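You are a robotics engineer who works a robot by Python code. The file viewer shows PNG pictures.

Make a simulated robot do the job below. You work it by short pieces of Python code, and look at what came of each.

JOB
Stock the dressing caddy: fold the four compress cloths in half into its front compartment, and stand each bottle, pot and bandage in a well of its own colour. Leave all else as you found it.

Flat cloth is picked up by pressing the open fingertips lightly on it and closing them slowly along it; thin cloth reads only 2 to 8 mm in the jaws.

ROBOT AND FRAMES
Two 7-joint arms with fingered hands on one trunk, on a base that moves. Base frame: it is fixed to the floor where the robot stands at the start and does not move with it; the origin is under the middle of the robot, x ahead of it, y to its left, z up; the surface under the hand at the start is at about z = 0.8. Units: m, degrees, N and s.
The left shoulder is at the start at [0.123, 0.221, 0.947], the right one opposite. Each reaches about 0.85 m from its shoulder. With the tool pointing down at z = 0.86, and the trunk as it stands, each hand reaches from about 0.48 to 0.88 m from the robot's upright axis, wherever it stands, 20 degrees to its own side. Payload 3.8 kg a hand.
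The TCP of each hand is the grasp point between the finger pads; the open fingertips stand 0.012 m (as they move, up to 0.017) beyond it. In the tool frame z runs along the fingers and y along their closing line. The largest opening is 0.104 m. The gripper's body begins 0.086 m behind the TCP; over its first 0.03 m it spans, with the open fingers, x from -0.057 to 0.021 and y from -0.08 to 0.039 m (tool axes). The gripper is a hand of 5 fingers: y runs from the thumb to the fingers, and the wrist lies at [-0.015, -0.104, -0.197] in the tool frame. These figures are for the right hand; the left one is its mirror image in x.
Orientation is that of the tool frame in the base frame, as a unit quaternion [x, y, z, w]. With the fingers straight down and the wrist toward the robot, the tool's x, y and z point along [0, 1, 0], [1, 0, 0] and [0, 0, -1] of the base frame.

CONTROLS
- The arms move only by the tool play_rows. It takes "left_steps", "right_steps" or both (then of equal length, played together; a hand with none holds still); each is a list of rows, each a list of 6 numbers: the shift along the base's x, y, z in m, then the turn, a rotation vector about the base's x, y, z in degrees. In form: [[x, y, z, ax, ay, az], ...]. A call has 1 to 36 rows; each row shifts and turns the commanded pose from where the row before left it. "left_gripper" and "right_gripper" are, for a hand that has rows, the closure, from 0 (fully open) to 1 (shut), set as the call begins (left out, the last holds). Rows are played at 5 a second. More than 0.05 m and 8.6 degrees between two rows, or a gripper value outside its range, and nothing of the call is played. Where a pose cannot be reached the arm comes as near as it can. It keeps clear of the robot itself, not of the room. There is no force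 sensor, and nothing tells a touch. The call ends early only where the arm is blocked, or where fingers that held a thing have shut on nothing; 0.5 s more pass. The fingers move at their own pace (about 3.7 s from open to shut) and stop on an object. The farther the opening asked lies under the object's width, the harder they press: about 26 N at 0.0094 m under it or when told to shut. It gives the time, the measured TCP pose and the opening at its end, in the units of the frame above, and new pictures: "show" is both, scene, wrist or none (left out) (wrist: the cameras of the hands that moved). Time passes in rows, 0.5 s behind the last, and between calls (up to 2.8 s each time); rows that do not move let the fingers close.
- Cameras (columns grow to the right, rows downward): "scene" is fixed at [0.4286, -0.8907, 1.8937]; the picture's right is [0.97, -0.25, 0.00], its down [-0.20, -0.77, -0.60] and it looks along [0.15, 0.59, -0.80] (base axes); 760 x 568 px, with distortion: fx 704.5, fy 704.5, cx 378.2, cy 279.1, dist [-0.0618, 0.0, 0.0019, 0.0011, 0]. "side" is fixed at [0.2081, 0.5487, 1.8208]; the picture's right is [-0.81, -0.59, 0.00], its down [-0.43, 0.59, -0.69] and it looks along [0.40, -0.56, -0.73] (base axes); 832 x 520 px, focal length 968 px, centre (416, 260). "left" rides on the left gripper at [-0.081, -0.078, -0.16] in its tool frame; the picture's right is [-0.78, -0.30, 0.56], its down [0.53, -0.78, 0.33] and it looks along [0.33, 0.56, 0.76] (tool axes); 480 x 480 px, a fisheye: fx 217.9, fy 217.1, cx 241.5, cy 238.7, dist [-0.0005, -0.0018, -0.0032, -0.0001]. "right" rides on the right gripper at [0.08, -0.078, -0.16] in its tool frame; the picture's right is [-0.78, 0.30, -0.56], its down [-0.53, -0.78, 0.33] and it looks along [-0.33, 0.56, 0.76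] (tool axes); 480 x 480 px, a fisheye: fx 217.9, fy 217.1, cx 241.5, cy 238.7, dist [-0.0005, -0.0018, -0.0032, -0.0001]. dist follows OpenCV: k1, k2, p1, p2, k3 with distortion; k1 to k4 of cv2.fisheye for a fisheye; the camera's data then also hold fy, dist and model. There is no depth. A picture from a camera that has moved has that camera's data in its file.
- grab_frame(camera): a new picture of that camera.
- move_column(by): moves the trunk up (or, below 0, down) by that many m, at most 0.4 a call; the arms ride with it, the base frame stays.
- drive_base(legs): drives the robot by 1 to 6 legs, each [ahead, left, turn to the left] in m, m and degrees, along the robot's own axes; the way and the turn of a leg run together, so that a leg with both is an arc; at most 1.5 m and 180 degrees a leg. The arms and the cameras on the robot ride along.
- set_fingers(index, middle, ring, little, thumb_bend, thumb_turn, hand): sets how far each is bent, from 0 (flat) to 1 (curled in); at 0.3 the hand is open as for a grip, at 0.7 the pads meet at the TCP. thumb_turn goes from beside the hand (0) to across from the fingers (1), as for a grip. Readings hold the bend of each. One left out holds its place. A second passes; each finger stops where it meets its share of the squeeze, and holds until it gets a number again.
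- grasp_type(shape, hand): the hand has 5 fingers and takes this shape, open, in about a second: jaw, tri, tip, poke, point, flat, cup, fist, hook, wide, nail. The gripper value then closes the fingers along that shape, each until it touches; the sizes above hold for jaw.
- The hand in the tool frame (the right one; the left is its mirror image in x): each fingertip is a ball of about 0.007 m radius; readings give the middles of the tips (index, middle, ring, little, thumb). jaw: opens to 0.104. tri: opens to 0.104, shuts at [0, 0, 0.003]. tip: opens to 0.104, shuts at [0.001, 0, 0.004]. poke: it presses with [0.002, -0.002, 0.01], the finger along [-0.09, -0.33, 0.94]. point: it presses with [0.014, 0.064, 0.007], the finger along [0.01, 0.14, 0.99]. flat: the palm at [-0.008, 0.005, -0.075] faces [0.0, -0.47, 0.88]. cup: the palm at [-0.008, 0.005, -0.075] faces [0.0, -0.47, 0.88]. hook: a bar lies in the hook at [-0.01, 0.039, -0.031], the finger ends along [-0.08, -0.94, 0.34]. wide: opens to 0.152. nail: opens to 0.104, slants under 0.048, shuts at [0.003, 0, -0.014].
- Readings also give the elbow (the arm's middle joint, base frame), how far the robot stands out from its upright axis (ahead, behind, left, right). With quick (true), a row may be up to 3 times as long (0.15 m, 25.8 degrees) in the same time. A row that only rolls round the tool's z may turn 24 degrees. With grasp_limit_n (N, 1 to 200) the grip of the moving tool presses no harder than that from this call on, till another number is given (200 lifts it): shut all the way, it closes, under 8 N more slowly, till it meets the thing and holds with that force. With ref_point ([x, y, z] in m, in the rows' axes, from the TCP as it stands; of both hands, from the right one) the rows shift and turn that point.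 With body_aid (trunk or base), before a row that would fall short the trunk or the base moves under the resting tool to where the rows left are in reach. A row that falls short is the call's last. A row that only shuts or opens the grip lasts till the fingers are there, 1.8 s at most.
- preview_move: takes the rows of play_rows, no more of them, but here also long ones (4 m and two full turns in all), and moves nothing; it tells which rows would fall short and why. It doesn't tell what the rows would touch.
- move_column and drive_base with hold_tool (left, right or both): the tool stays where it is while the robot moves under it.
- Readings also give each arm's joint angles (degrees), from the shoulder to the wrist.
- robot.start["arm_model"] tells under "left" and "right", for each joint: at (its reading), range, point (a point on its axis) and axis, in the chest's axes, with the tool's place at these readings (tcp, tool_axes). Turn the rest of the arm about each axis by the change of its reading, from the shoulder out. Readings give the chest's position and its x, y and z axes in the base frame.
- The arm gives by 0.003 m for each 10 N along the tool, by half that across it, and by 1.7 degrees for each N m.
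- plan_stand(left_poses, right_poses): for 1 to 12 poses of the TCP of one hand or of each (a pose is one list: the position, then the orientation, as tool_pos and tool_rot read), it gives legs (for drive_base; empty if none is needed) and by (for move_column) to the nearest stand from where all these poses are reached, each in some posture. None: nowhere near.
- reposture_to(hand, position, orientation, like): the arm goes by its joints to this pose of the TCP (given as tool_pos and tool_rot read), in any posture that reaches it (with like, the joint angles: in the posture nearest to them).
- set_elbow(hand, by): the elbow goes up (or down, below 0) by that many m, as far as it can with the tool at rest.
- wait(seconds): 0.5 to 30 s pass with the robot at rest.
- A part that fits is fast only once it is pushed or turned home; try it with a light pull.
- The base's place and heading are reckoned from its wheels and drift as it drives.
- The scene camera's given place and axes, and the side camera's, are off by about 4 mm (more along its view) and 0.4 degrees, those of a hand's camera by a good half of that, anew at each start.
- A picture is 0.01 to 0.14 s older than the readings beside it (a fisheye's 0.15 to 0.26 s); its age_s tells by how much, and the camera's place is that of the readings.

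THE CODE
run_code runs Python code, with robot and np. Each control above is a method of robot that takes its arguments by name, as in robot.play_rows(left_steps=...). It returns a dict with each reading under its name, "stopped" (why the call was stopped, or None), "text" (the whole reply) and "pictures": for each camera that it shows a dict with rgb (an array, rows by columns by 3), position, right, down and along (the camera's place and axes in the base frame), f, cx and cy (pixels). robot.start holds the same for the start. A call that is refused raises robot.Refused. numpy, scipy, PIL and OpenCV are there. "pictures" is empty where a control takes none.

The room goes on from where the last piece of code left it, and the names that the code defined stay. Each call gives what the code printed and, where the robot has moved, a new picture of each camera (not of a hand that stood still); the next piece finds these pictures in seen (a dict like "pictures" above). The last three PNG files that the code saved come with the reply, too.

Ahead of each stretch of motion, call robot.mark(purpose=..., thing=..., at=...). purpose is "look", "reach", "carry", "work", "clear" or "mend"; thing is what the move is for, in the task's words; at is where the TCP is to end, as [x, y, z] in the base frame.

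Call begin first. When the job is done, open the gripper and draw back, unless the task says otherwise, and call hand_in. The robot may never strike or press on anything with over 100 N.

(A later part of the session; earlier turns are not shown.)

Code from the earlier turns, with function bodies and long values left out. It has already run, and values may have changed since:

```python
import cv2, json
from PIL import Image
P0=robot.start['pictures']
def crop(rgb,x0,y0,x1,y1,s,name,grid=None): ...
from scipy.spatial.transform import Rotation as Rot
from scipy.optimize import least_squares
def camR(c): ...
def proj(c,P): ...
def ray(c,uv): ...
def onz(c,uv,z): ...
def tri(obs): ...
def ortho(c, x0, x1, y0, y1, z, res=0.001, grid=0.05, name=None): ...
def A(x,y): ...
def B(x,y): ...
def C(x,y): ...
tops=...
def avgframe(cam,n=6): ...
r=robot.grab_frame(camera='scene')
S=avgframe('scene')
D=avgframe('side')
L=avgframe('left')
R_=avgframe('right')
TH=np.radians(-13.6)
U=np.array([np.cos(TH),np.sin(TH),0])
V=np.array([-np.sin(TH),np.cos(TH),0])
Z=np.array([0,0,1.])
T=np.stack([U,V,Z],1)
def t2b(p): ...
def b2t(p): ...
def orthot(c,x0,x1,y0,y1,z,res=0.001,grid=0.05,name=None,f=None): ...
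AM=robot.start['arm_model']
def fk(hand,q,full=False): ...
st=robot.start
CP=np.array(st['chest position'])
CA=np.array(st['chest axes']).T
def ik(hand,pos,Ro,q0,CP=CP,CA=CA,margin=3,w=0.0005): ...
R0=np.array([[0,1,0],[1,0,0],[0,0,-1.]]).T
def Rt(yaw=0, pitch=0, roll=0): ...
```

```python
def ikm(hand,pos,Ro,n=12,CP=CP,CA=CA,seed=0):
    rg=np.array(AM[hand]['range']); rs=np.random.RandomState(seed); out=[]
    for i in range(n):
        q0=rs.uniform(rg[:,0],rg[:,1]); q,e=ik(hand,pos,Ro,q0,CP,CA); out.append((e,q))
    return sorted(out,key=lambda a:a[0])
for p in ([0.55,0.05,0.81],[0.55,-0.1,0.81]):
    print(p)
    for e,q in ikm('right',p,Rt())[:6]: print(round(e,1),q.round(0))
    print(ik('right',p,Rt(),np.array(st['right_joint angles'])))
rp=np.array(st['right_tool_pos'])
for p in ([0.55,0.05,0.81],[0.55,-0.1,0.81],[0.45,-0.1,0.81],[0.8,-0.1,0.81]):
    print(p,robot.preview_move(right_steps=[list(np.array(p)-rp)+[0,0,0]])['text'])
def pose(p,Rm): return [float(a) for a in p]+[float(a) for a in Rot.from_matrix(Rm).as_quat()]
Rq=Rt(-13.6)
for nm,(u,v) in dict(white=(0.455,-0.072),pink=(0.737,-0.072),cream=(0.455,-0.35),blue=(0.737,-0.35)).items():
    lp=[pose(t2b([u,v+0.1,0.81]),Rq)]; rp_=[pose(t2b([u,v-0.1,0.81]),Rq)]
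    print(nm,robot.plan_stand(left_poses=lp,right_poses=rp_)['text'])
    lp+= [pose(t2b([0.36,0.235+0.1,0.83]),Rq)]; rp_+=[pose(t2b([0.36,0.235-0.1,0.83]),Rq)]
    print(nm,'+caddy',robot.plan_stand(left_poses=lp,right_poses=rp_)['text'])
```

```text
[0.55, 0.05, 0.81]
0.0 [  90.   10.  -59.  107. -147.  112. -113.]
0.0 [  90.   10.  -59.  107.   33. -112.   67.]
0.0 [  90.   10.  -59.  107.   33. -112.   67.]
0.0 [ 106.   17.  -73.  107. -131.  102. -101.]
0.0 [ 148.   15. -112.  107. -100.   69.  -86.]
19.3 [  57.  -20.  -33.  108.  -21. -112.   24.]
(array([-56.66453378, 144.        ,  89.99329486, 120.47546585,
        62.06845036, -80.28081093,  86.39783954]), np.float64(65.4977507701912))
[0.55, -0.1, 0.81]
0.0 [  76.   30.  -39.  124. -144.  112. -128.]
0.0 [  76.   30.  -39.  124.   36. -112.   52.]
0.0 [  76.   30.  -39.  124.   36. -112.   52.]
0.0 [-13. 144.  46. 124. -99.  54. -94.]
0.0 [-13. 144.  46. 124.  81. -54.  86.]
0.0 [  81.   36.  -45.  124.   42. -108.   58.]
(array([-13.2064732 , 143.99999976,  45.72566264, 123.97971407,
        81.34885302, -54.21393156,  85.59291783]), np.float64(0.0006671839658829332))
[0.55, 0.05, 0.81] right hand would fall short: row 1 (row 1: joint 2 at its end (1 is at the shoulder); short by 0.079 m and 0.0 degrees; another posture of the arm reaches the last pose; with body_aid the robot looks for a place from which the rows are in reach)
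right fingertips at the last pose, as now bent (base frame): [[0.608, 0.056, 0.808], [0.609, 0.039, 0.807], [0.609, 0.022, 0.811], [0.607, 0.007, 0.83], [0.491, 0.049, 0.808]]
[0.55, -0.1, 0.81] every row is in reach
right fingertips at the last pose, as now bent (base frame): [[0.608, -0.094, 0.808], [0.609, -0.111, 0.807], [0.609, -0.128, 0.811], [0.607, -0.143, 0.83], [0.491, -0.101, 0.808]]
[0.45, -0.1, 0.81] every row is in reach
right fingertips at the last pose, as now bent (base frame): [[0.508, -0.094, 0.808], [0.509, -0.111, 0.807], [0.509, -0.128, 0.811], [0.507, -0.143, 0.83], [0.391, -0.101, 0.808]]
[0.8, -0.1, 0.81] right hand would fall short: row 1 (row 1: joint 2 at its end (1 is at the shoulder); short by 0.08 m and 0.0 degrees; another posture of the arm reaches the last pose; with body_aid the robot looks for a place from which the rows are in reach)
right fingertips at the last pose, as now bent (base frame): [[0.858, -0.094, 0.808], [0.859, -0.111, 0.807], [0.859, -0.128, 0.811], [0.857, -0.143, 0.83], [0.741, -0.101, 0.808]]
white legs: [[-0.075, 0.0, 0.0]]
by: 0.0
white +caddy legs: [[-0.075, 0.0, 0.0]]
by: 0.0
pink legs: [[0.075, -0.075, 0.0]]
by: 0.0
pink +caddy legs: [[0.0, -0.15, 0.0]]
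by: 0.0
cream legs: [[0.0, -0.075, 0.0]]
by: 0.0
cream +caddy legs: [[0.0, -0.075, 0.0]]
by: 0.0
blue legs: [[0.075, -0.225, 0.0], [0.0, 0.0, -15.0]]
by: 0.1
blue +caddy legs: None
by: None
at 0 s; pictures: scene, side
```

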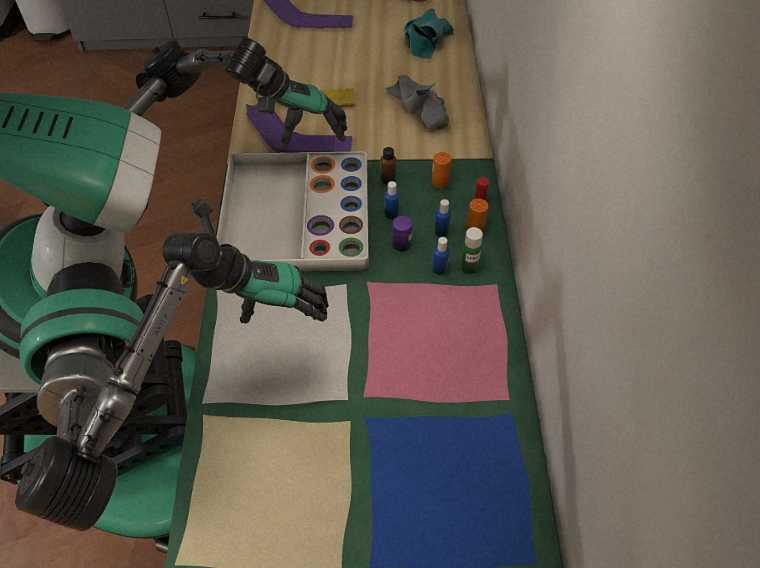

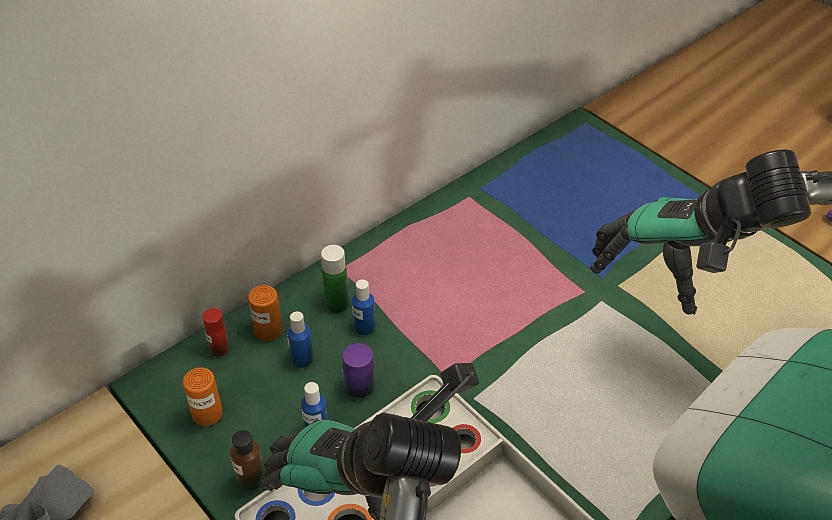

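```python
def sample(c,P):
    uv=proj(c,P.reshape(-1,3)).astype(np.float32); sh=P.shape[:-1]
    im=c['rgb'].astype(np.float32)
    out=cv2.remap(im,uv[:,0].reshape(sh),uv[:,1].reshape(sh),cv2.INTER_LINEAR,borderValue=(np.nan,)*3)
    return out
from scipy.ndimage import gaussian_filter1d
def ismat(col):
    r,g,b=col[...,0],col[...,1],col[...,2]
    return (g>r*1.15)&(g>b*1.1)&(g>35)&(g<130)
def clothedges(c,uc,vc,z=0.8015,half=0.125,win=0.022,f=None):
    f=f or t2b; out={}
    s=np.arange(-win,win,0.0005); ts=np.linspace(-0.11,0.11,23)
    for nm,n,t in(('far',(1,0),(0,1)),('near',(-1,0),(0,1)),('left',(0,1),(1,0)),('right',(0,-1),(1,0))):
        n=np.array(n+(0,));t=np.array(t+(0,))
        P=np.array([uc,vc,z])+n*(half+s)[None,:,None]+t*ts[:,None,None]
        col=sample(c,f(P)); res=[]
        for i in range(len(ts)):
            cl=gaussian_filter1d(col[i],2,axis=0)
            if np.isnan(cl).any(): res.append(np.nan); continue
            g=np.gradient(cl,axis=0); d=cl[2]-np.array([48,78,56.])*0.9; d/=np.linalg.norm(d); sc=-(g@d)
            k=int(np.argmax(sc[6:-10]))+6
            w=np.clip(sc[k-5:k+6],0,None)**2; e=(w*s[k-5:k+6]).sum()/max(w.sum(),1e-9)
            ok=ismat(cl[min(k+12,len(s)-1)]) and not ismat(cl[2]) and cl[2].max()>75
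            res.append((half+e)*n.sum()+(uc if n[0] else vc) if ok else np.nan)
        out[nm]=np.array(res)
    return out
CL=dict(white=(0.455,-0.072),pink=(0.737,-0.072),cream=(0.455,-0.35),blue=(0.737,-0.35))
REF={}
import warnings; warnings.simplefilter('ignore')
for nm,(u,v) in CL.items():
    for cn,c in(('S',S),('D',D),('R',R_)):
        e=clothedges(c,u,v); REF[nm,cn]=e
        print(nm,cn,{k:(round(np.nanmean(x),4),int(np.isfinite(x).sum())) for k,x in e.items()})
    e=REF[nm,'S']; print('   mid',((e['far']+e['near'])/2)[::2].round(3),'len',(e['far']-e['near'])[::2].round(3))
qg=np.array([110,45,-60,115,65,-98,55.])
def Rh(hand,yaw=0,pitch=0,roll=0,head=0):
    s=1 if hand=='right' else -1
    return Rt(head+s*yaw,pitch,s*roll)
for nm,(x,y,z,p) in dict(white=(0.615,-0.152,0.81,0),whiteup=(0.615,-0.152,0.97,0),cad0=(0.65,0.155,0.96,20),cad1=(0.53,0.155,0.84,25),cad2=(0.50,0.155,0.93,25),pink=(0.76,0,0.81,0),pinkup=(0.72,0,0.97,10)).items():
    for h,s in(('left',1),('right',-1)):
        q,e=ik(h,[x,y+s*0.092,z],Rh(h,6,p,5),qg); print(nm,h,q.round(0),round(e,1))
```

```text
white S {'far': (np.float64(0.5791), 23), 'near': (np.float64(0.3296), 22), 'left': (np.float64(0.0509), 4), 'right': (np.float64(-0.2006), 23)}
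white D {'far': (np.float64(0.5772), 23), 'near': (np.float64(0.3289), 16), 'left': (np.float64(0.0561), 21), 'right': (np.float64(-0.1929), 18)}
white R {'far': (np.float64(0.5794), 23), 'near': (np.float64(0.3292), 23), 'left': (np.float64(0.0498), 23), 'right': (np.float64(-0.1992), 18)}
   mid [0.454 0.454 0.455 0.456 0.457 0.457 0.456 0.455 0.454 0.452 0.45    nan] len [0.25  0.247 0.246 0.248 0.252 0.254 0.254 0.252 0.248 0.247 0.248   nan]
pink S {'far': (np.float64(0.8646), 23), 'near': (np.float64(0.6145), 23), 'left': (np.float64(0.052), 23), 'right': (np.float64(-0.1982), 23)}
pink D {'far': (np.float64(0.8597), 22), 'near': (np.float64(0.6117), 21), 'left': (np.float64(0.0581), 18), 'right': (np.float64(-0.1902), 23)}
pink R {'far': (np.float64(nan), 0), 'near': (np.float64(0.6137), 23), 'left': (np.float64(0.0564), 23), 'right': (np.float64(-0.1891), 6)}
   mid [0.732 0.734 0.737 0.739 0.741 0.742 0.742 0.742 0.742 0.742 0.741 0.74 ] len [0.251 0.249 0.248 0.249 0.252 0.255 0.255 0.252 0.248 0.247 0.247 0.25 ]
cream S {'far': (np.float64(0.5824), 23), 'near': (np.float64(0.3324), 23), 'left': (np.float64(-0.2315), 23), 'right': (np.float64(nan), 0)}
cream D {'far': (np.float64(0.5804), 8), 'near': (np.float64(0.3452), 6), 'left': (np.float64(-0.2232), 18), 'right': (np.float64(-0.4723), 10)}
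cream R {'far': (np.float64(0.5835), 12), 'near': (np.float64(0.3345), 23), 'left': (np.float64(-0.2257), 11), 'right': (np.float64(-0.4796), 23)}
   mid [0.448 0.451 0.454 0.456 0.458 0.46  0.46  0.46  0.46  0.46  0.46  0.459] len [0.251 0.249 0.248 0.25  0.253 0.255 0.254 0.251 0.248 0.246 0.247 0.25 ]
blue S {'far': (np.float64(0.8673), 23), 'near': (np.float64(0.6176), 23), 'left': (np.float64(-0.2289), 23), 'right': (np.float64(nan), 0)}
blue D {'far': (np.float64(0.8603), 23), 'near': (np.float64(0.6004), 3), 'left': (np.float64(-0.2208), 21), 'right': (np.float64(-0.4708), 1)}
blue R {'far': (np.float64(nan), 0), 'near': (np.float64(0.6215), 8), 'left': (np.float64(-0.2237), 3), 'right': (np.float64(nan), 0)}
   mid [0.742 0.742 0.743 0.744 0.745 0.745 0.745 0.744 0.743 0.741 0.739 0.736] len [0.25  0.247 0.246 0.248 0.251 0.254 0.254 0.252 0.249 0.247 0.248 0.251]
white left [105.  17. -71.  95.  51. -88.  67.] 0.0
white right [ 94.  66. -58. 111.  69. -74.  38.] 0.0
whiteup left [123.  11. -64.  82.  64. -97.  60.] 0.0
whiteup right [112.  55. -51.  98.  76. -95.  33.] 0.0
cad0 left [105.  65. -52. 110.  67. -70.  37.] 0.0
cad0 right [117.  17. -68.  95.  44. -87.  65.] 0.0
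cad1 left [ 167.   99. -135.  141.   54.  -51.   50.] 14.6
cad1 right [110.  24. -82. 127.  28. -96.  90.] 0.0
cad2 left [ 167.   96. -113.  141.   74.  -64.   45.] 14.5
cad2 right [ 117.   20.  -70.  127.   41. -105.   86.] 0.0
pink left [106.  25. -66.  68.  58. -73.  36.] 0.0
pink right [106.  25. -66.  68.  58. -73.  36.] 0.0
pinkup left [117.  29. -61.  81.  59. -82.  41.] 0.0
pinkup right [117.  29. -61.  81.  59. -82.  41.] 0.0
at 0 s; pictures: none, as the robot has not moved
```

```python
for u0,v0 in((-0.21,0.08),(-0.23,0.08),(-0.22,0.11)):
  print(u0,v0)
  for nm,(u,v,z,p) in dict(white=(0.455,-0.072,0.81,0),whiteup=(0.455,-0.072,0.97,0),cad0=(0.49,0.235,0.96,10),cad1=(0.37,0.235,0.845,25),cad2=(0.35,0.235,0.90,20)).items():
    s_=nm
    for h,s in(('left',1),('right',-1)):
        q,e=ik(h,[u-u0,v-v0+s*0.092,z],Rh(h,6,p,5),qg); s_+='  %s %.0f'%(q.round(0),e)
    print(s_)
crop(S['rgb'],150,180,350,340,5,'a.png');crop(D['rgb'],600,130,832,330,4,'b.png');crop(R_['rgb'],180,170,420,400,4,'c.png');
```

```text
-0.21 0.08
white  [107.  14. -71.  83.  51. -83.  60.] 0  [ 95.  57. -57.  99.  67. -74.  33.] 0
whiteup  [126.   8. -68.  68.  65. -91.  52.] 0  [114.  48. -53.  85.  73. -92.  27.] 0
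cad0  [110.  50. -54.  88.  68. -80.  27.] 0  [123.   9. -70.  72.  56. -82.  54.] 0
cad1  [ 99.  89. -69. 135.  50. -47.  57.] 0  [104.  23. -76. 119.  25. -90.  81.] 0
cad2  [105.  87. -61. 133.  68. -60.  48.] 0  [111.  21. -70. 117.  39. -96.  78.] 0
-0.23 0.08
white  [107.  12. -71.  77.  51. -81.  57.] 0  [ 97.  54. -59.  93.  67. -73.  30.] 0
whiteup  [128.   6. -71.  61.  68. -87.  49.] 0  [116.  45. -54.  80.  71. -91.  25.] 0
cad0  [111.  47. -54.  82.  67. -79.  25.] 0  [125.   8. -73.  65.  59. -78.  52.] 0
cad1  [ 97.  85. -67. 130.  50. -48.  56.] 0  [104.  23. -76. 115.  25. -87.  79.] 0
cad2  [103.  83. -60. 129.  66. -60.  47.] 0  [111.  21. -71. 113.  39. -93.  77.] 0
-0.22 0.11
white  [108.   7. -72.  75.  51. -81.  60.] 0  [ 93.  58. -54.  94.  68. -74.  27.] 0
whiteup  [127.   1. -69.  59.  64. -88.  51.] 0  [115.  49. -53.  81.  73. -91.  22.] 0
cad0  [112.  46. -55.  86.  66. -80.  30.] 0  [122.  13. -69.  73.  57. -81.  52.] 0
cad1  [ 96.  81. -66. 134.  46. -53.  61.] 0  [102.  29. -74. 121.  26. -88.  78.] 0
cad2  [102.  79. -58. 132.  63. -65.  53.] 0  [110.  27. -69. 119.  40. -94.  76.] 0
at 0 s; pictures: a.png, b.png, c.png
```

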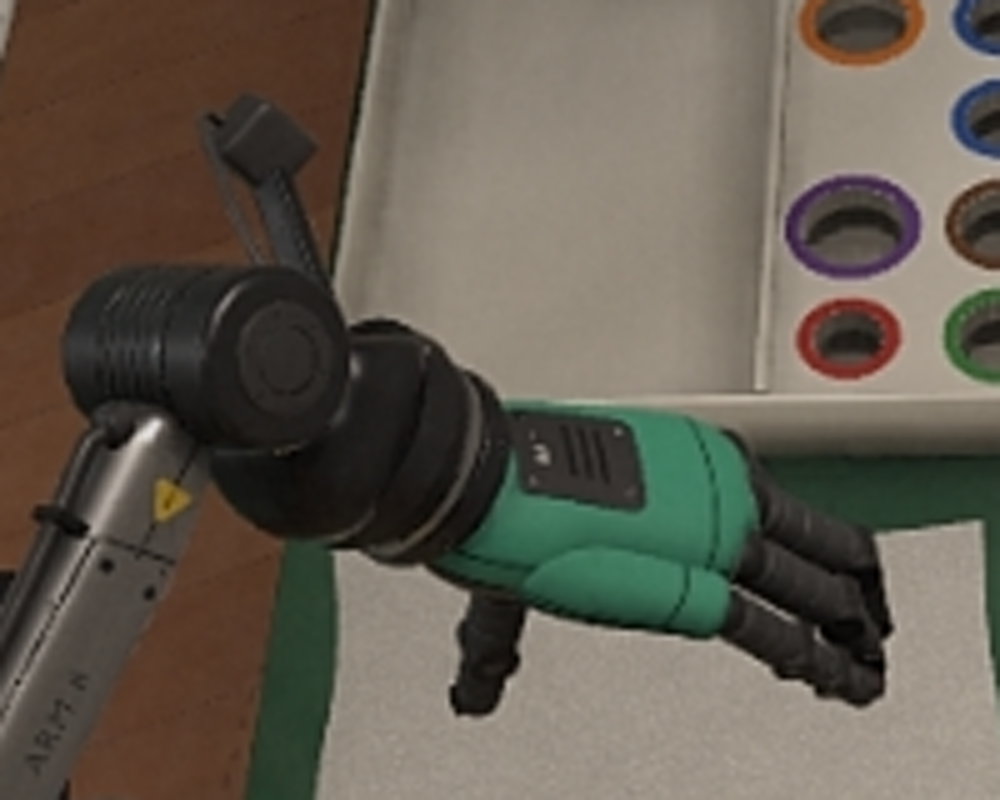

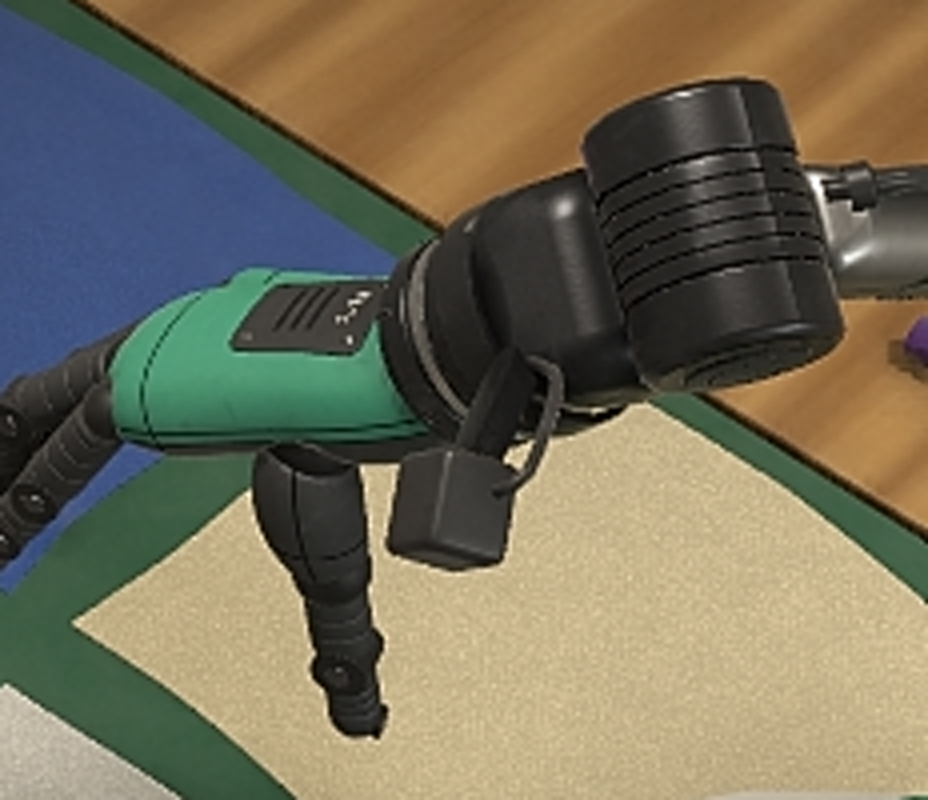

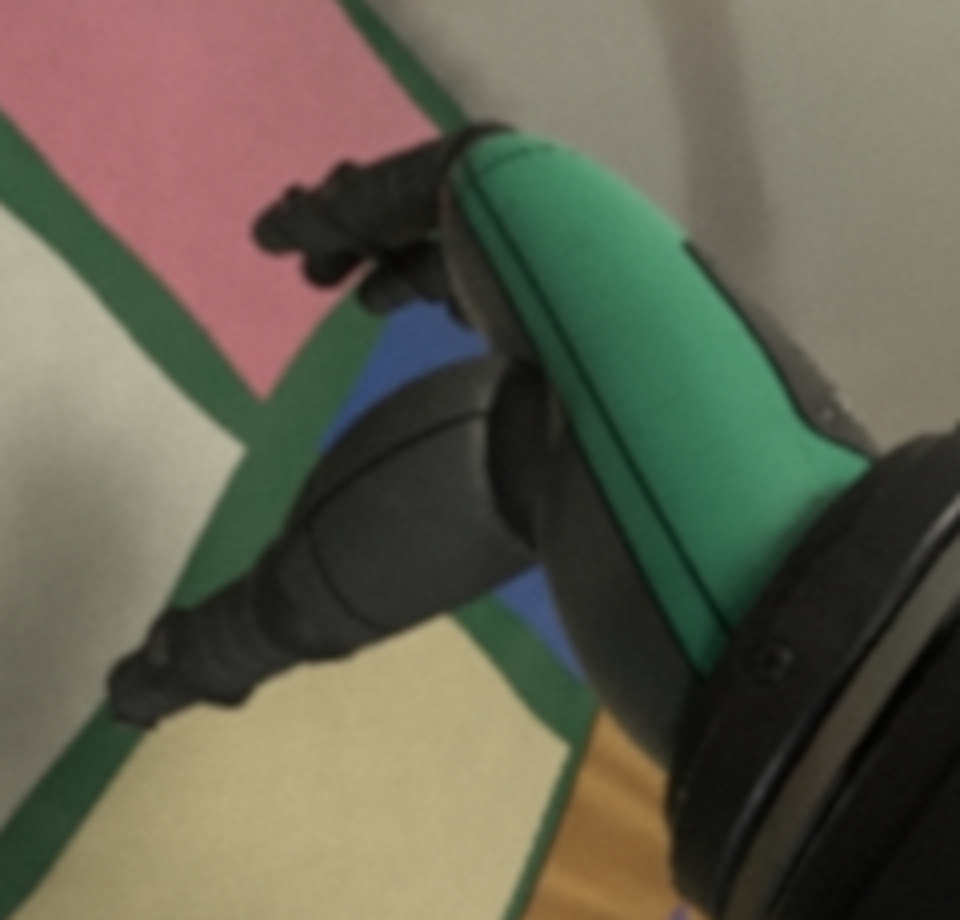

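```python
from scipy.interpolate import PchipInterpolator
from scipy.spatial.transform import Slerp
ST=dict(robot.start); CMD={}
LOG=[]
def meas(h): return np.array(ST[h+'_tool_pos']),Rot.from_quat(ST[h+'_tool_rot']).as_matrix()
def upd(r,sync=()):
    ST.update({k:v for k,v in r.items() if k not in('pictures','text')}); LOG.append({k:v for k,v in r.items() if k!='pictures'})
    for h in sync: CMD[h]=meas(h)
    if r.get('stopped'): print('STOPPED:',r['stopped'])
    return r
upd(robot.start,('left','right'))
def drive(u,v,head=-13.6,**k):
    x,y,hd=ST['robot x, y, heading']; d=t2b([u,v,0])[:2]-[x,y]; th=np.radians(head-hd)
    a=-(np.radians(hd)+th/2); c,s=np.cos(a),np.sin(a); leg=np.array([c*d[0]-s*d[1],s*d[0]+c*d[1]])/np.sinc(th/2/np.pi)
    r=robot.drive_base(legs=[[float(leg[0]),float(leg[1]),float(np.degrees(th))]],**k); return upd(r,('left','right'))
def show(hands=('left','right')):
    for h in hands:
        p,Rm=meas(h); pc,Rc=CMD[h]
        print(h,'t-pos',b2t(p).round(4),'err mm',(b2t(p-pc)*1000).round(1),'rot err',np.degrees(b2t(Rot.from_matrix(Rm@Rc.T).as_rotvec())).round(2),'w',ST[h+'_gripper_width'],'bend',ST[h+'_bend'],'q',ST[h+'_joint angles'])
def tips(h):
    p,Rm=meas(h); return b2t(p+np.array(ST[h+'_fingertips'])@Rm.T)
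robot.mark(purpose='reach',thing='white compress cloth',at=[float(a) for a in t2b([0.455,-0.072,0.81])])
r=drive(-0.23,0.08); print(r['text']); show()
```

```text
clock: 1.9
left_tool_pos: [0.386, 0.178, 0.9426]
left_tool_rot: [0.787, 0.616, 0.003, 0.0]
left_gripper_width: 0.1038
left_shape: jaw
left_bend: [0.3, 0.3, 0.3, 0.3, 0.3, 0.97]
left_fingertips: [[-0.0065, 0.0579, 0.0032], [0.0109, 0.0584, 0.0037], [0.0273, 0.0602, 0.0003], [0.0431, 0.0572, -0.0181], [-0.0001, -0.0588, 0.0019]]
left_joint angles: [118.7, 53.8, -61.6, 113.3, 73.6, -98.4, 53.4]
left_elbow: [0.201, 0.4921, 0.9781]
right_tool_pos: [0.1617, -0.1918, 0.9709]
right_tool_rot: [0.784, 0.621, 0.002, 0.0]
right_gripper_width: 0.1038
right_shape: jaw
right_bend: [0.3, 0.3, 0.3, 0.3, 0.3, 0.97]
right_fingertips: [[0.0056, 0.0582, 0.0026], [-0.011, 0.059, 0.0037], [-0.027, 0.059, 0.0003], [-0.0437, 0.0571, -0.0188], [0.0003, -0.0595, 0.0024]]
right_joint angles: [29.3, 109.8, 38.0, 132.4, 105.9, -81.9, 52.4]
right_elbow: [-0.1949, -0.3702, 1.0649]
trunk travel left (down, up): [-0.058, 0.399]
robot x, y, heading: [-0.2078, 0.1371, -13.9]
stands out: [0.64, 0.38, 0.52, 0.57]
chest position: [-0.1244, 0.1161, 0.9623]
chest axes: [[0.8895, -0.2168, -0.4022], [0.2371, 0.9715, 0.0006], [0.3906, -0.0959, 0.9156]]
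left t-pos [0.3333 0.2638 0.9426] err mm [0. 0. 0.] rot err [0. 0. 0.] w 0.1038 bend [0.3, 0.3, 0.3, 0.3, 0.3, 0.97] q [118.7, 53.8, -61.6, 113.3, 73.6, -98.4, 53.4]
right t-pos [ 0.2023 -0.1484  0.9709] err mm [0. 0. 0.] rot err [0. 0. 0.] w 0.1038 bend [0.3, 0.3, 0.3, 0.3, 0.3, 0.97] q [29.3, 109.8, 38.0, 132.4, 105.9, -81.9, 52.4]
at 2 s; pictures: scene, right, left, side
```

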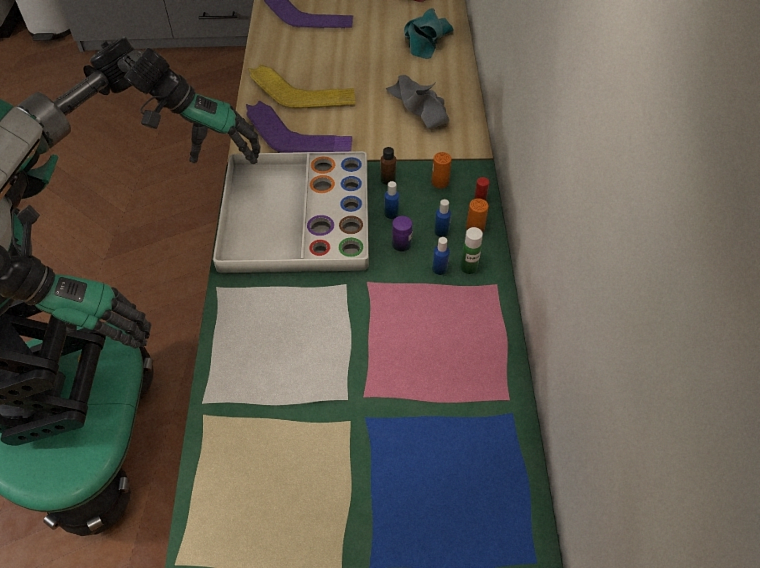

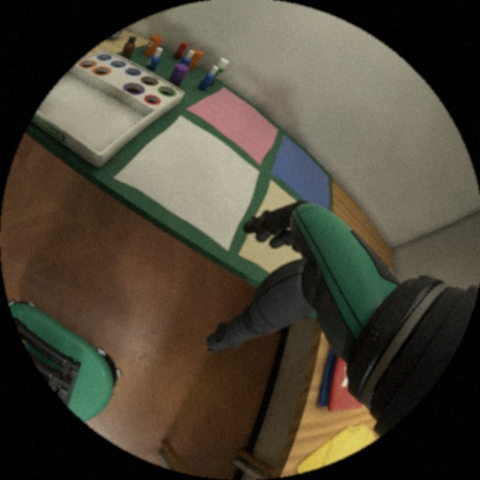

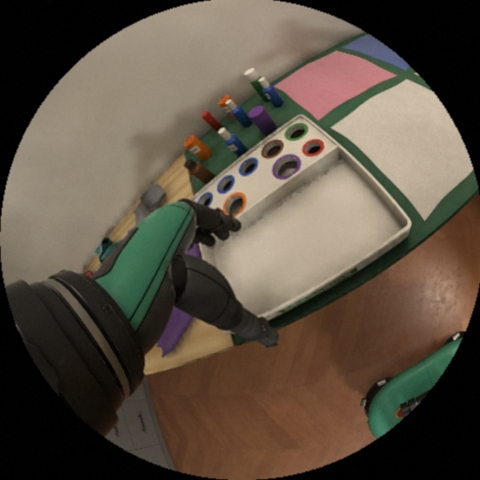

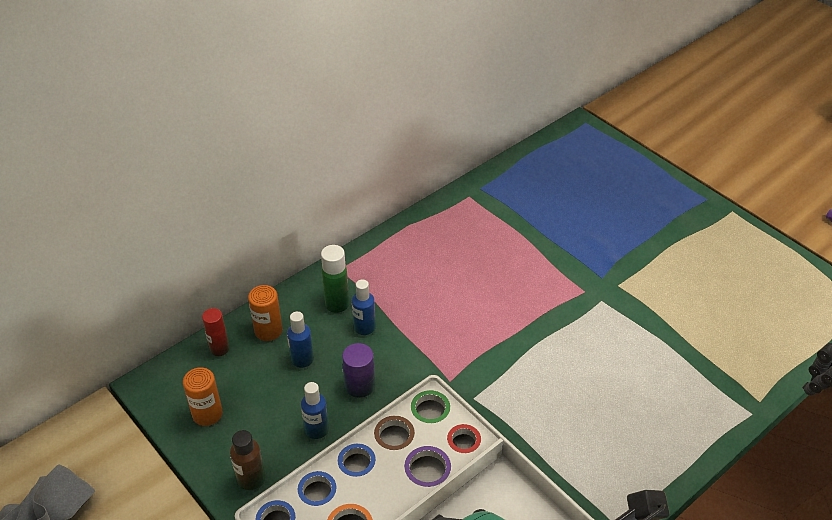

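```python
S1=avgframe('scene',8);D1=avgframe('side',8);L1=avgframe('left');R1=avgframe('right')
VIEWS=[('left',L,0),('right',R_,0),('left',L1,1),('right',R1,1)]
for nm,(u,v) in CL.items():
    for cn,c in(('S',S1),('D',D1),('R',R1),('L',L1)):
        e=clothedges(c,u,v); REF[nm,cn]=e
        print(nm,cn,{k:(float(round(np.nanmean(x),4)),int(np.isfinite(x).sum())) for k,x in e.items()})
def chest(): return np.array(ST['chest position']),np.array(ST['chest axes']).T
HEAD=-13.6
def RH(h,yaw=0,pitch=0,roll=0): return Rh(h,yaw,pitch,roll,HEAD)
p=t2b([0.44,-0.172,0.90]);Rm=RH('right',6,0,5)
q,e=ik('right',p,Rm,np.array([100,50,-55,95,68,-80,30.]),*chest()); print(q.round(0),e)
robot.mark(purpose='reach',thing='white compress cloth',at=[float(a) for a in t2b([0.455,-0.168,0.81])])
r=robot.reposture_to(hand='right',position=[float(a) for a in p],orientation=pose(p,Rm)[3:],like=[float(a) for a in q]); upd(r)
CMD['right']=(p,Rm); show(); print(ST['chest position'],ST['clock'])
```

```text
white S {'far': (0.5791, 23), 'near': (0.3293, 23), 'left': (0.0488, 23), 'right': (-0.2006, 23)}
white D {'far': (0.5772, 23), 'near': (0.3297, 17), 'left': (0.0561, 21), 'right': (-0.1921, 23)}
white R {'far': (0.5742, 23), 'near': (0.3254, 23), 'left': (0.0541, 23), 'right': (-0.1946, 23)}
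white L {'far': (0.5831, 23), 'near': (0.3323, 12), 'left': (0.0498, 23), 'right': (-0.2007, 5)}
pink S {'far': (0.8646, 23), 'near': (0.6145, 23), 'left': (0.0521, 23), 'right': (-0.1982, 23)}
pink D {'far': (0.8597, 22), 'near': (0.6119, 23), 'left': (0.0584, 19), 'right': (-0.1902, 23)}
pink R {'far': (nan, 0), 'near': (0.6051, 3), 'left': (0.059, 22), 'right': (-0.1897, 22)}
pink L {'far': (nan, 0), 'near': (0.6194, 14), 'left': (0.0499, 20), 'right': (-0.1988, 1)}
cream S {'far': (0.5824, 23), 'near': (0.3324, 23), 'left': (-0.2314, 23), 'right': (nan, 0)}
cream D {'far': (0.5775, 23), 'near': (0.334, 9), 'left': (-0.2216, 23), 'right': (-0.4723, 16)}
cream R {'far': (0.5797, 8), 'near': (0.3332, 6), 'left': (-0.2245, 14), 'right': (nan, 0)}
cream L {'far': (nan, 0), 'near': (nan, 0), 'left': (nan, 0), 'right': (nan, 0)}
blue S {'far': (0.8673, 23), 'near': (0.6177, 23), 'left': (-0.2289, 23), 'right': (nan, 0)}
blue D {'far': (0.8603, 23), 'near': (0.613, 23), 'left': (-0.2208, 23), 'right': (nan, 0)}
blue R {'far': (0.8604, 3), 'near': (0.6125, 11), 'left': (-0.2179, 23), 'right': (-0.4658, 13)}
blue L {'far': (0.8713, 10), 'near': (0.6124, 2), 'left': (-0.2322, 12), 'right': (nan, 0)}
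[105.  52. -53.  90.  70. -85.  27.] 8.997822776651913e-05
left t-pos [0.3324 0.2644 0.9435] err mm [-1.   0.6  0.9] rot err [-0.23 -0.11 -0.  ] w 0.1038 bend [0.3, 0.3, 0.3, 0.3, 0.3, 0.97] q [118.7, 53.8, -61.5, 113.3, 73.6, -98.5, 53.4]
right t-pos [ 0.4405 -0.1717  0.8999] err mm [ 0.5  0.3 -0.1] rot err [0.17 0.19 0.14] w 0.1038 bend [0.3, 0.3, 0.3, 0.3, 0.3, 0.97] q [104.8, 51.3, -52.6, 89.2, 70.5, -85.2, 26.8]
[-0.1252, 0.1165, 0.9623] 5.0
at 5 s; pictures: scene, right, side
```

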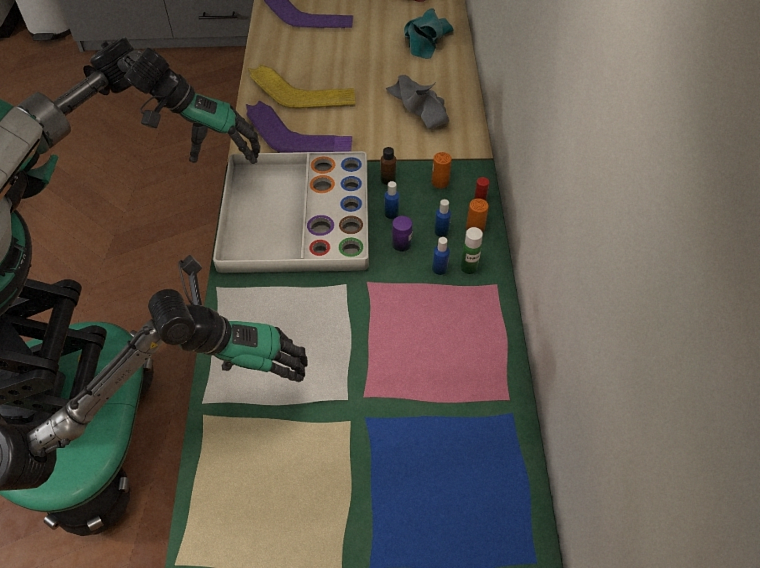

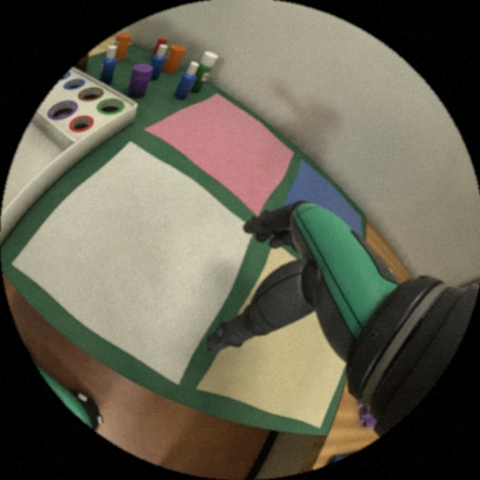

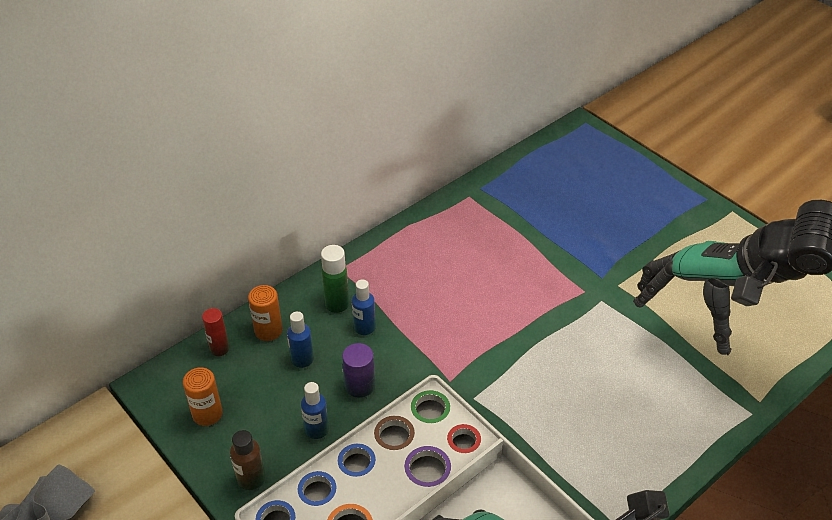

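```python
R2=avgframe('right'); VIEWS.append(('right',R2,1))
def path(h,wps,n,ease=True,ts=None):
    # wps: list of (table pos, R); smooth path from the commanded pose
    p0,R0_=CMD[h]; Ps=np.array([p0]+[t2b(w[0]) for w in wps]); Rs=[R0_]
    for w in wps: Rs.append(w[1] if len(w)>1 and w[1] is not None else Rs[-1])
    rv=np.array([Rot.from_matrix(Rm@R0_.T).as_rotvec() for Rm in Rs])
    if ts is None:
        d=np.linalg.norm(np.diff(Ps,axis=0),axis=1)+0.15*np.linalg.norm(np.diff(rv,axis=0),axis=1)+1e-6
        s=np.r_[0,np.cumsum(d)]/d.sum()
    else: s=np.r_[0,ts]/ts[-1]
    x=np.linspace(0,1,n+1)
    if ease: x=0.25*x+0.75*(1-np.cos(np.pi*x))/2
    Pp=PchipInterpolator(s,Ps)(x); Rr=[Rot.from_rotvec(a).as_matrix()@R0_ for a in PchipInterpolator(s,rv)(x)]
    rows=[[float(a) for a in np.r_[Pp[i+1]-Pp[i],np.degrees(Rot.from_matrix(Rr[i+1]@Rr[i].T).as_rotvec())]] for i in range(n)]
    return rows,(Pp[-1],Rr[-1])
def go(left=None,right=None,n=10,lg=None,rg=None,ease=True,ts=None,preview=False,pad=0,lead=0,**k):
    args={}; ends={}
    for h,w,g in(('left',left,lg),('right',right,rg)):
        if w is None: continue
        rows,ends[h]=path(h,w,n,ease,ts); rows=[[0.]*6]*lead+rows+[[0.]*6]*pad; args[h+'_steps']=rows
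        a=np.array(rows); mx=(np.linalg.norm(a[:,:3],axis=1).max(),np.linalg.norm(a[:,3:],axis=1).max())
        if preview: print(h,'max row',np.round(mx,3))
        if g is not None and not preview: args[h+'_gripper']=float(g)
    pv=robot.preview_move(**args)['text']
    if preview: print(pv); return
    if 'fall short' in pv and not k.pop('force',False): raise RuntimeError(pv)
    r=robot.play_rows(**args,**k); upd(r); CMD.update(ends)
    if r.get('stopped') or 'short' in r['text']: print(r['text'])
    return r
def mark(purpose,thing,p): robot.mark(purpose=purpose,thing=thing,at=[float(a) for a in t2b(p)])
e=clothedges(R2,*CL['white']); print({k:(float(round(np.nanmean(x),4)),int(np.isfinite(x).sum())) for k,x in e.items()})
CMD['left']=meas('left')
go(left=[([0.41,0.09,0.92],RH('left',4,0,4)),([0.45,0.014,0.86],RH('left',6,0,5))],right=[([0.445,-0.171,0.89],None),([0.452,-0.168,0.86],None)],n=14,ts=[0.65,1],preview=True)
```

```text
{'far': (0.5808, 22), 'near': (0.3262, 23), 'left': (0.0539, 23), 'right': (-0.1997, 23)}
left max row [0.029 0.813]
right max row [0.007 0.   ]
every row is in reach
left fingertips at the last pose, as now bent (base frame): [[0.493, -0.117, 0.858], [0.499, -0.102, 0.855], [0.506, -0.086, 0.858], [0.509, -0.069, 0.876], [0.384, -0.072, 0.858]]
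right fingertips at the last pose, as now bent (base frame): [[0.458, -0.271, 0.858], [0.457, -0.288, 0.855], [0.455, -0.305, 0.858], [0.451, -0.321, 0.875], [0.341, -0.262, 0.858]]
at 5 s; pictures: scene, side
```

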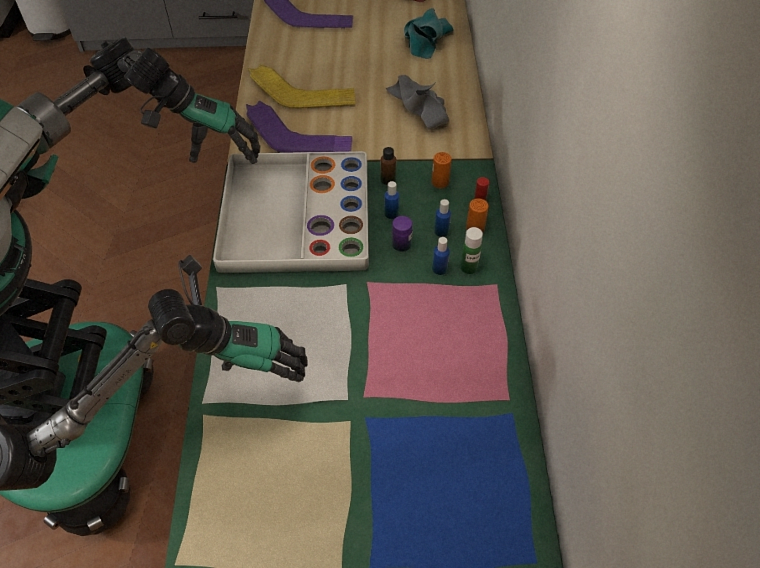

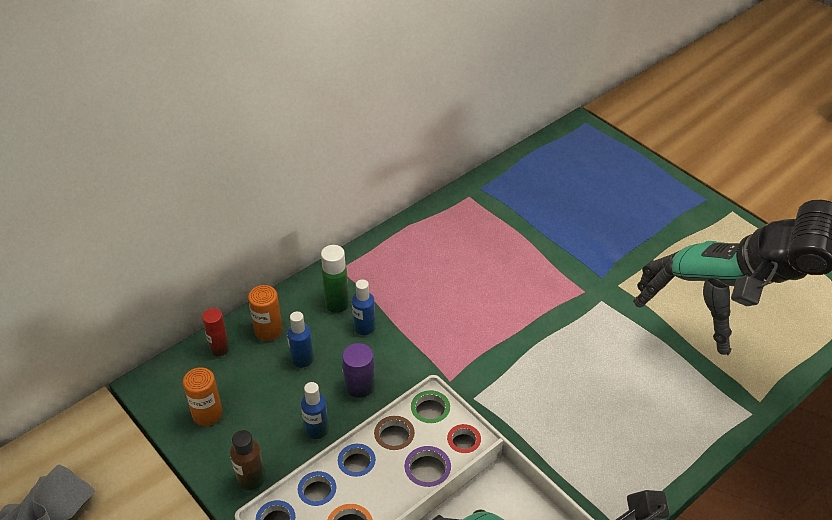

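```python
mark('reach','white compress cloth',[0.455,0.014,0.81])
r=go(left=[([0.41,0.095,0.915],RH('left',4,0,4)),([0.452,0.018,0.85],RH('left',6,0,5))],right=[([0.445,-0.172,0.885],None),([0.452,-0.170,0.85],None)],n=14,ts=[0.65,1],lg=0.5,rg=0.5)
show(); 
for h in('left','right'): print(ST[h+'_fingertips']); print(tips(h).round(4))
L2=avgframe('left');R3=avgframe('right');VIEWS+=[('left',L2,1),('right',R3,1)]
for c in(L2,R3):
    e=clothedges(c,*CL['white']); print({k:(float(round(np.nanmean(x),4)),int(np.isfinite(x).sum())) for k,x in e.items()})
```

```text
left t-pos [0.4511 0.0181 0.8507] err mm [-0.9  0.1  0.7] rot err [ 0.22  0.13 -0.13] w 0.0516 bend [0.5, 0.5, 0.5, 0.5, 0.5, 1.0] q [114.8, 10.3, -74.5, 73.2, 58.5, -80.7, 56.7]
right t-pos [ 0.4521 -0.1698  0.8498] err mm [ 0.1  0.2 -0.2] rot err [0.33 0.22 0.14] w 0.0516 bend [0.5, 0.5, 0.5, 0.5, 0.5, 1.0] q [99.1, 51.8, -53.7, 89.8, 68.1, -79.3, 27.1]
[[-0.006, 0.0331, 0.0037], [0.0108, 0.0325, 0.004], [0.0267, 0.0341, -0.0002], [0.043, 0.036, -0.0117], [-0.0004, -0.0345, 0.0029]]
[[0.4833 0.0083 0.8474]
 [0.4845 0.025  0.8457]
 [0.4878 0.0409 0.8486]
 [0.4916 0.0578 0.8587]
 [0.4167 0.0211 0.8479]]
[[0.0055, 0.0345, 0.0028], [-0.0107, 0.0337, 0.0041], [-0.027, 0.0344, -0.0004], [-0.0429, 0.0352, -0.0126], [-0.0001, -0.034, 0.0031]]
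[[ 0.4858 -0.1604  0.8474]
 [ 0.4867 -0.1764  0.8446]
 [ 0.4892 -0.1928  0.8476]
 [ 0.4918 -0.2096  0.8582]
 [ 0.4183 -0.1732  0.8468]]
{'far': (0.5842, 21), 'near': (0.3302, 21), 'left': (0.0507, 13), 'right': (-0.2026, 14)}
{'far': (0.5815, 22), 'near': (0.3262, 21), 'left': (0.0541, 14), 'right': (-0.201, 13)}
at 9 s; pictures: scene, right, left, side
```

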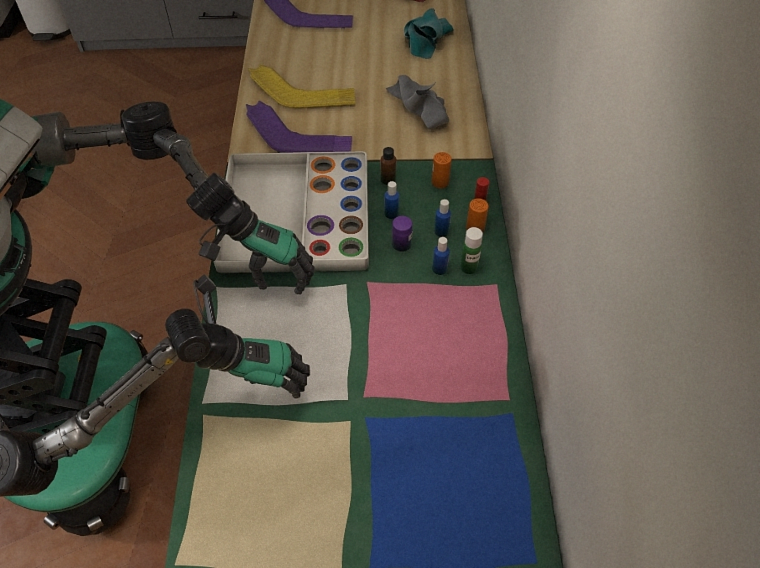

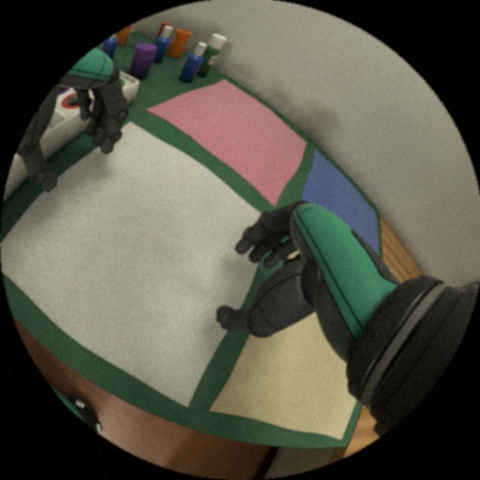

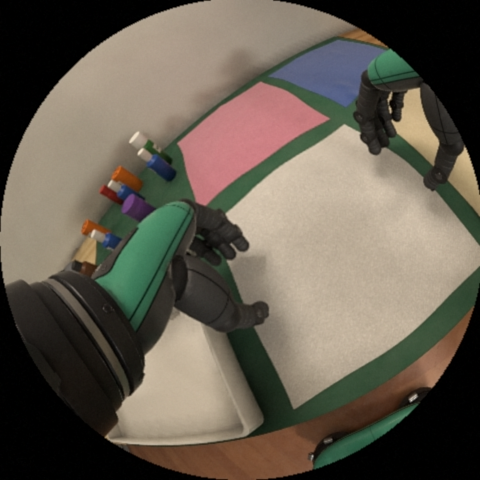

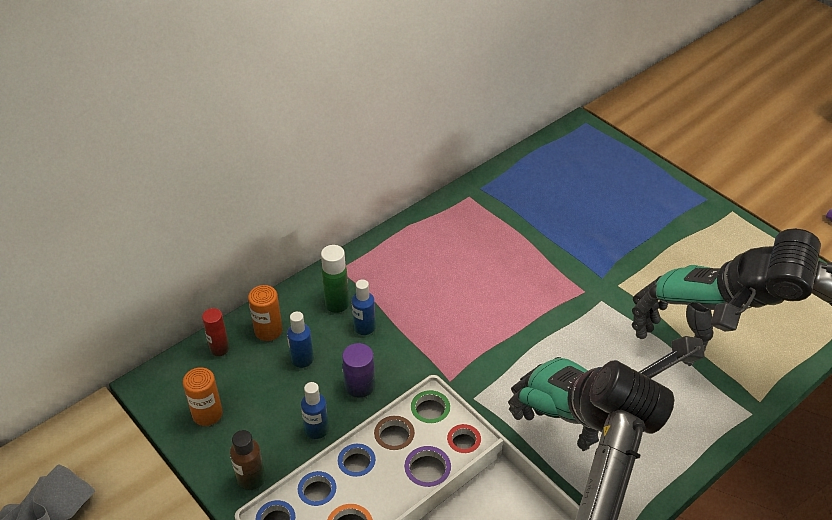

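```python
RL=RH('left',5,1,3.5);RR=RH('right',5,1,3.5)
r=go(left=[([0.4545,0.015,0.819],RL)],right=[([0.454,-0.169,0.819],RR)],n=6)
show()
for h in('left','right'): print(tips(h).round(4))
r=go(left=[([0.4545,0.015,0.815],RL)],right=[([0.454,-0.169,0.815],RR)],n=2)
show()
for h in('left','right'): print(tips(h).round(4))
```

```text
left t-pos [0.4542 0.0154 0.8193] err mm [-0.3  0.4  0.3] rot err [ 0.06 -0.07 -0.17] w 0.0516 bend [0.5, 0.5, 0.5, 0.5, 0.5, 1.0] q [112.3, 10.0, -76.8, 74.3, 54.4, -79.1, 59.3]
right t-pos [ 0.454  -0.1693  0.8193] err mm [ 0.  -0.3  0.3] rot err [ 0.16 -0.01  0.05] w 0.0516 bend [0.5, 0.5, 0.5, 0.5, 0.5, 1.0] q [95.6, 52.9, -54.8, 92.6, 64.1, -75.8, 29.5]
[[0.4867 0.0063 0.8166]
 [0.4876 0.023  0.8153]
 [0.4906 0.0389 0.8185]
 [0.4938 0.0557 0.8291]
 [0.4199 0.018  0.8158]]
[[ 0.4879 -0.1606  0.8175]
 [ 0.4886 -0.1767  0.8151]
 [ 0.4907 -0.1931  0.8186]
 [ 0.4928 -0.2097  0.8298]
 [ 0.4202 -0.1722  0.8156]]
left t-pos [0.4537 0.0155 0.8161] err mm [-0.8  0.5  1.1] rot err [ 0.06 -0.07 -0.17] w 0.0516 bend [0.5, 0.5, 0.5, 0.5, 0.5, 1.0] q [111.9, 10.1, -76.9, 74.5, 54.2, -78.9, 59.5]
right t-pos [ 0.454  -0.1693  0.8172] err mm [ 0.  -0.3  2.2] rot err [ 0.05 -0.36  0.03] w 0.0519 bend [0.5, 0.5, 0.5, 0.5, 0.5, 1.0] q [95.1, 53.1, -54.8, 92.9, 63.8, -75.2, 29.7]
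[[0.4861 0.0063 0.8134]
 [0.4871 0.0231 0.8121]
 [0.4901 0.039  0.8153]
 [0.4933 0.0557 0.8259]
 [0.4193 0.018  0.8126]]
[[ 0.488  -0.1606  0.8156]
 [ 0.4886 -0.1767  0.8133]
 [ 0.4907 -0.1931  0.8168]
 [ 0.4927 -0.2096  0.828 ]
 [ 0.4202 -0.1722  0.8133]]
at 11 s; pictures: scene, right, left, side
```

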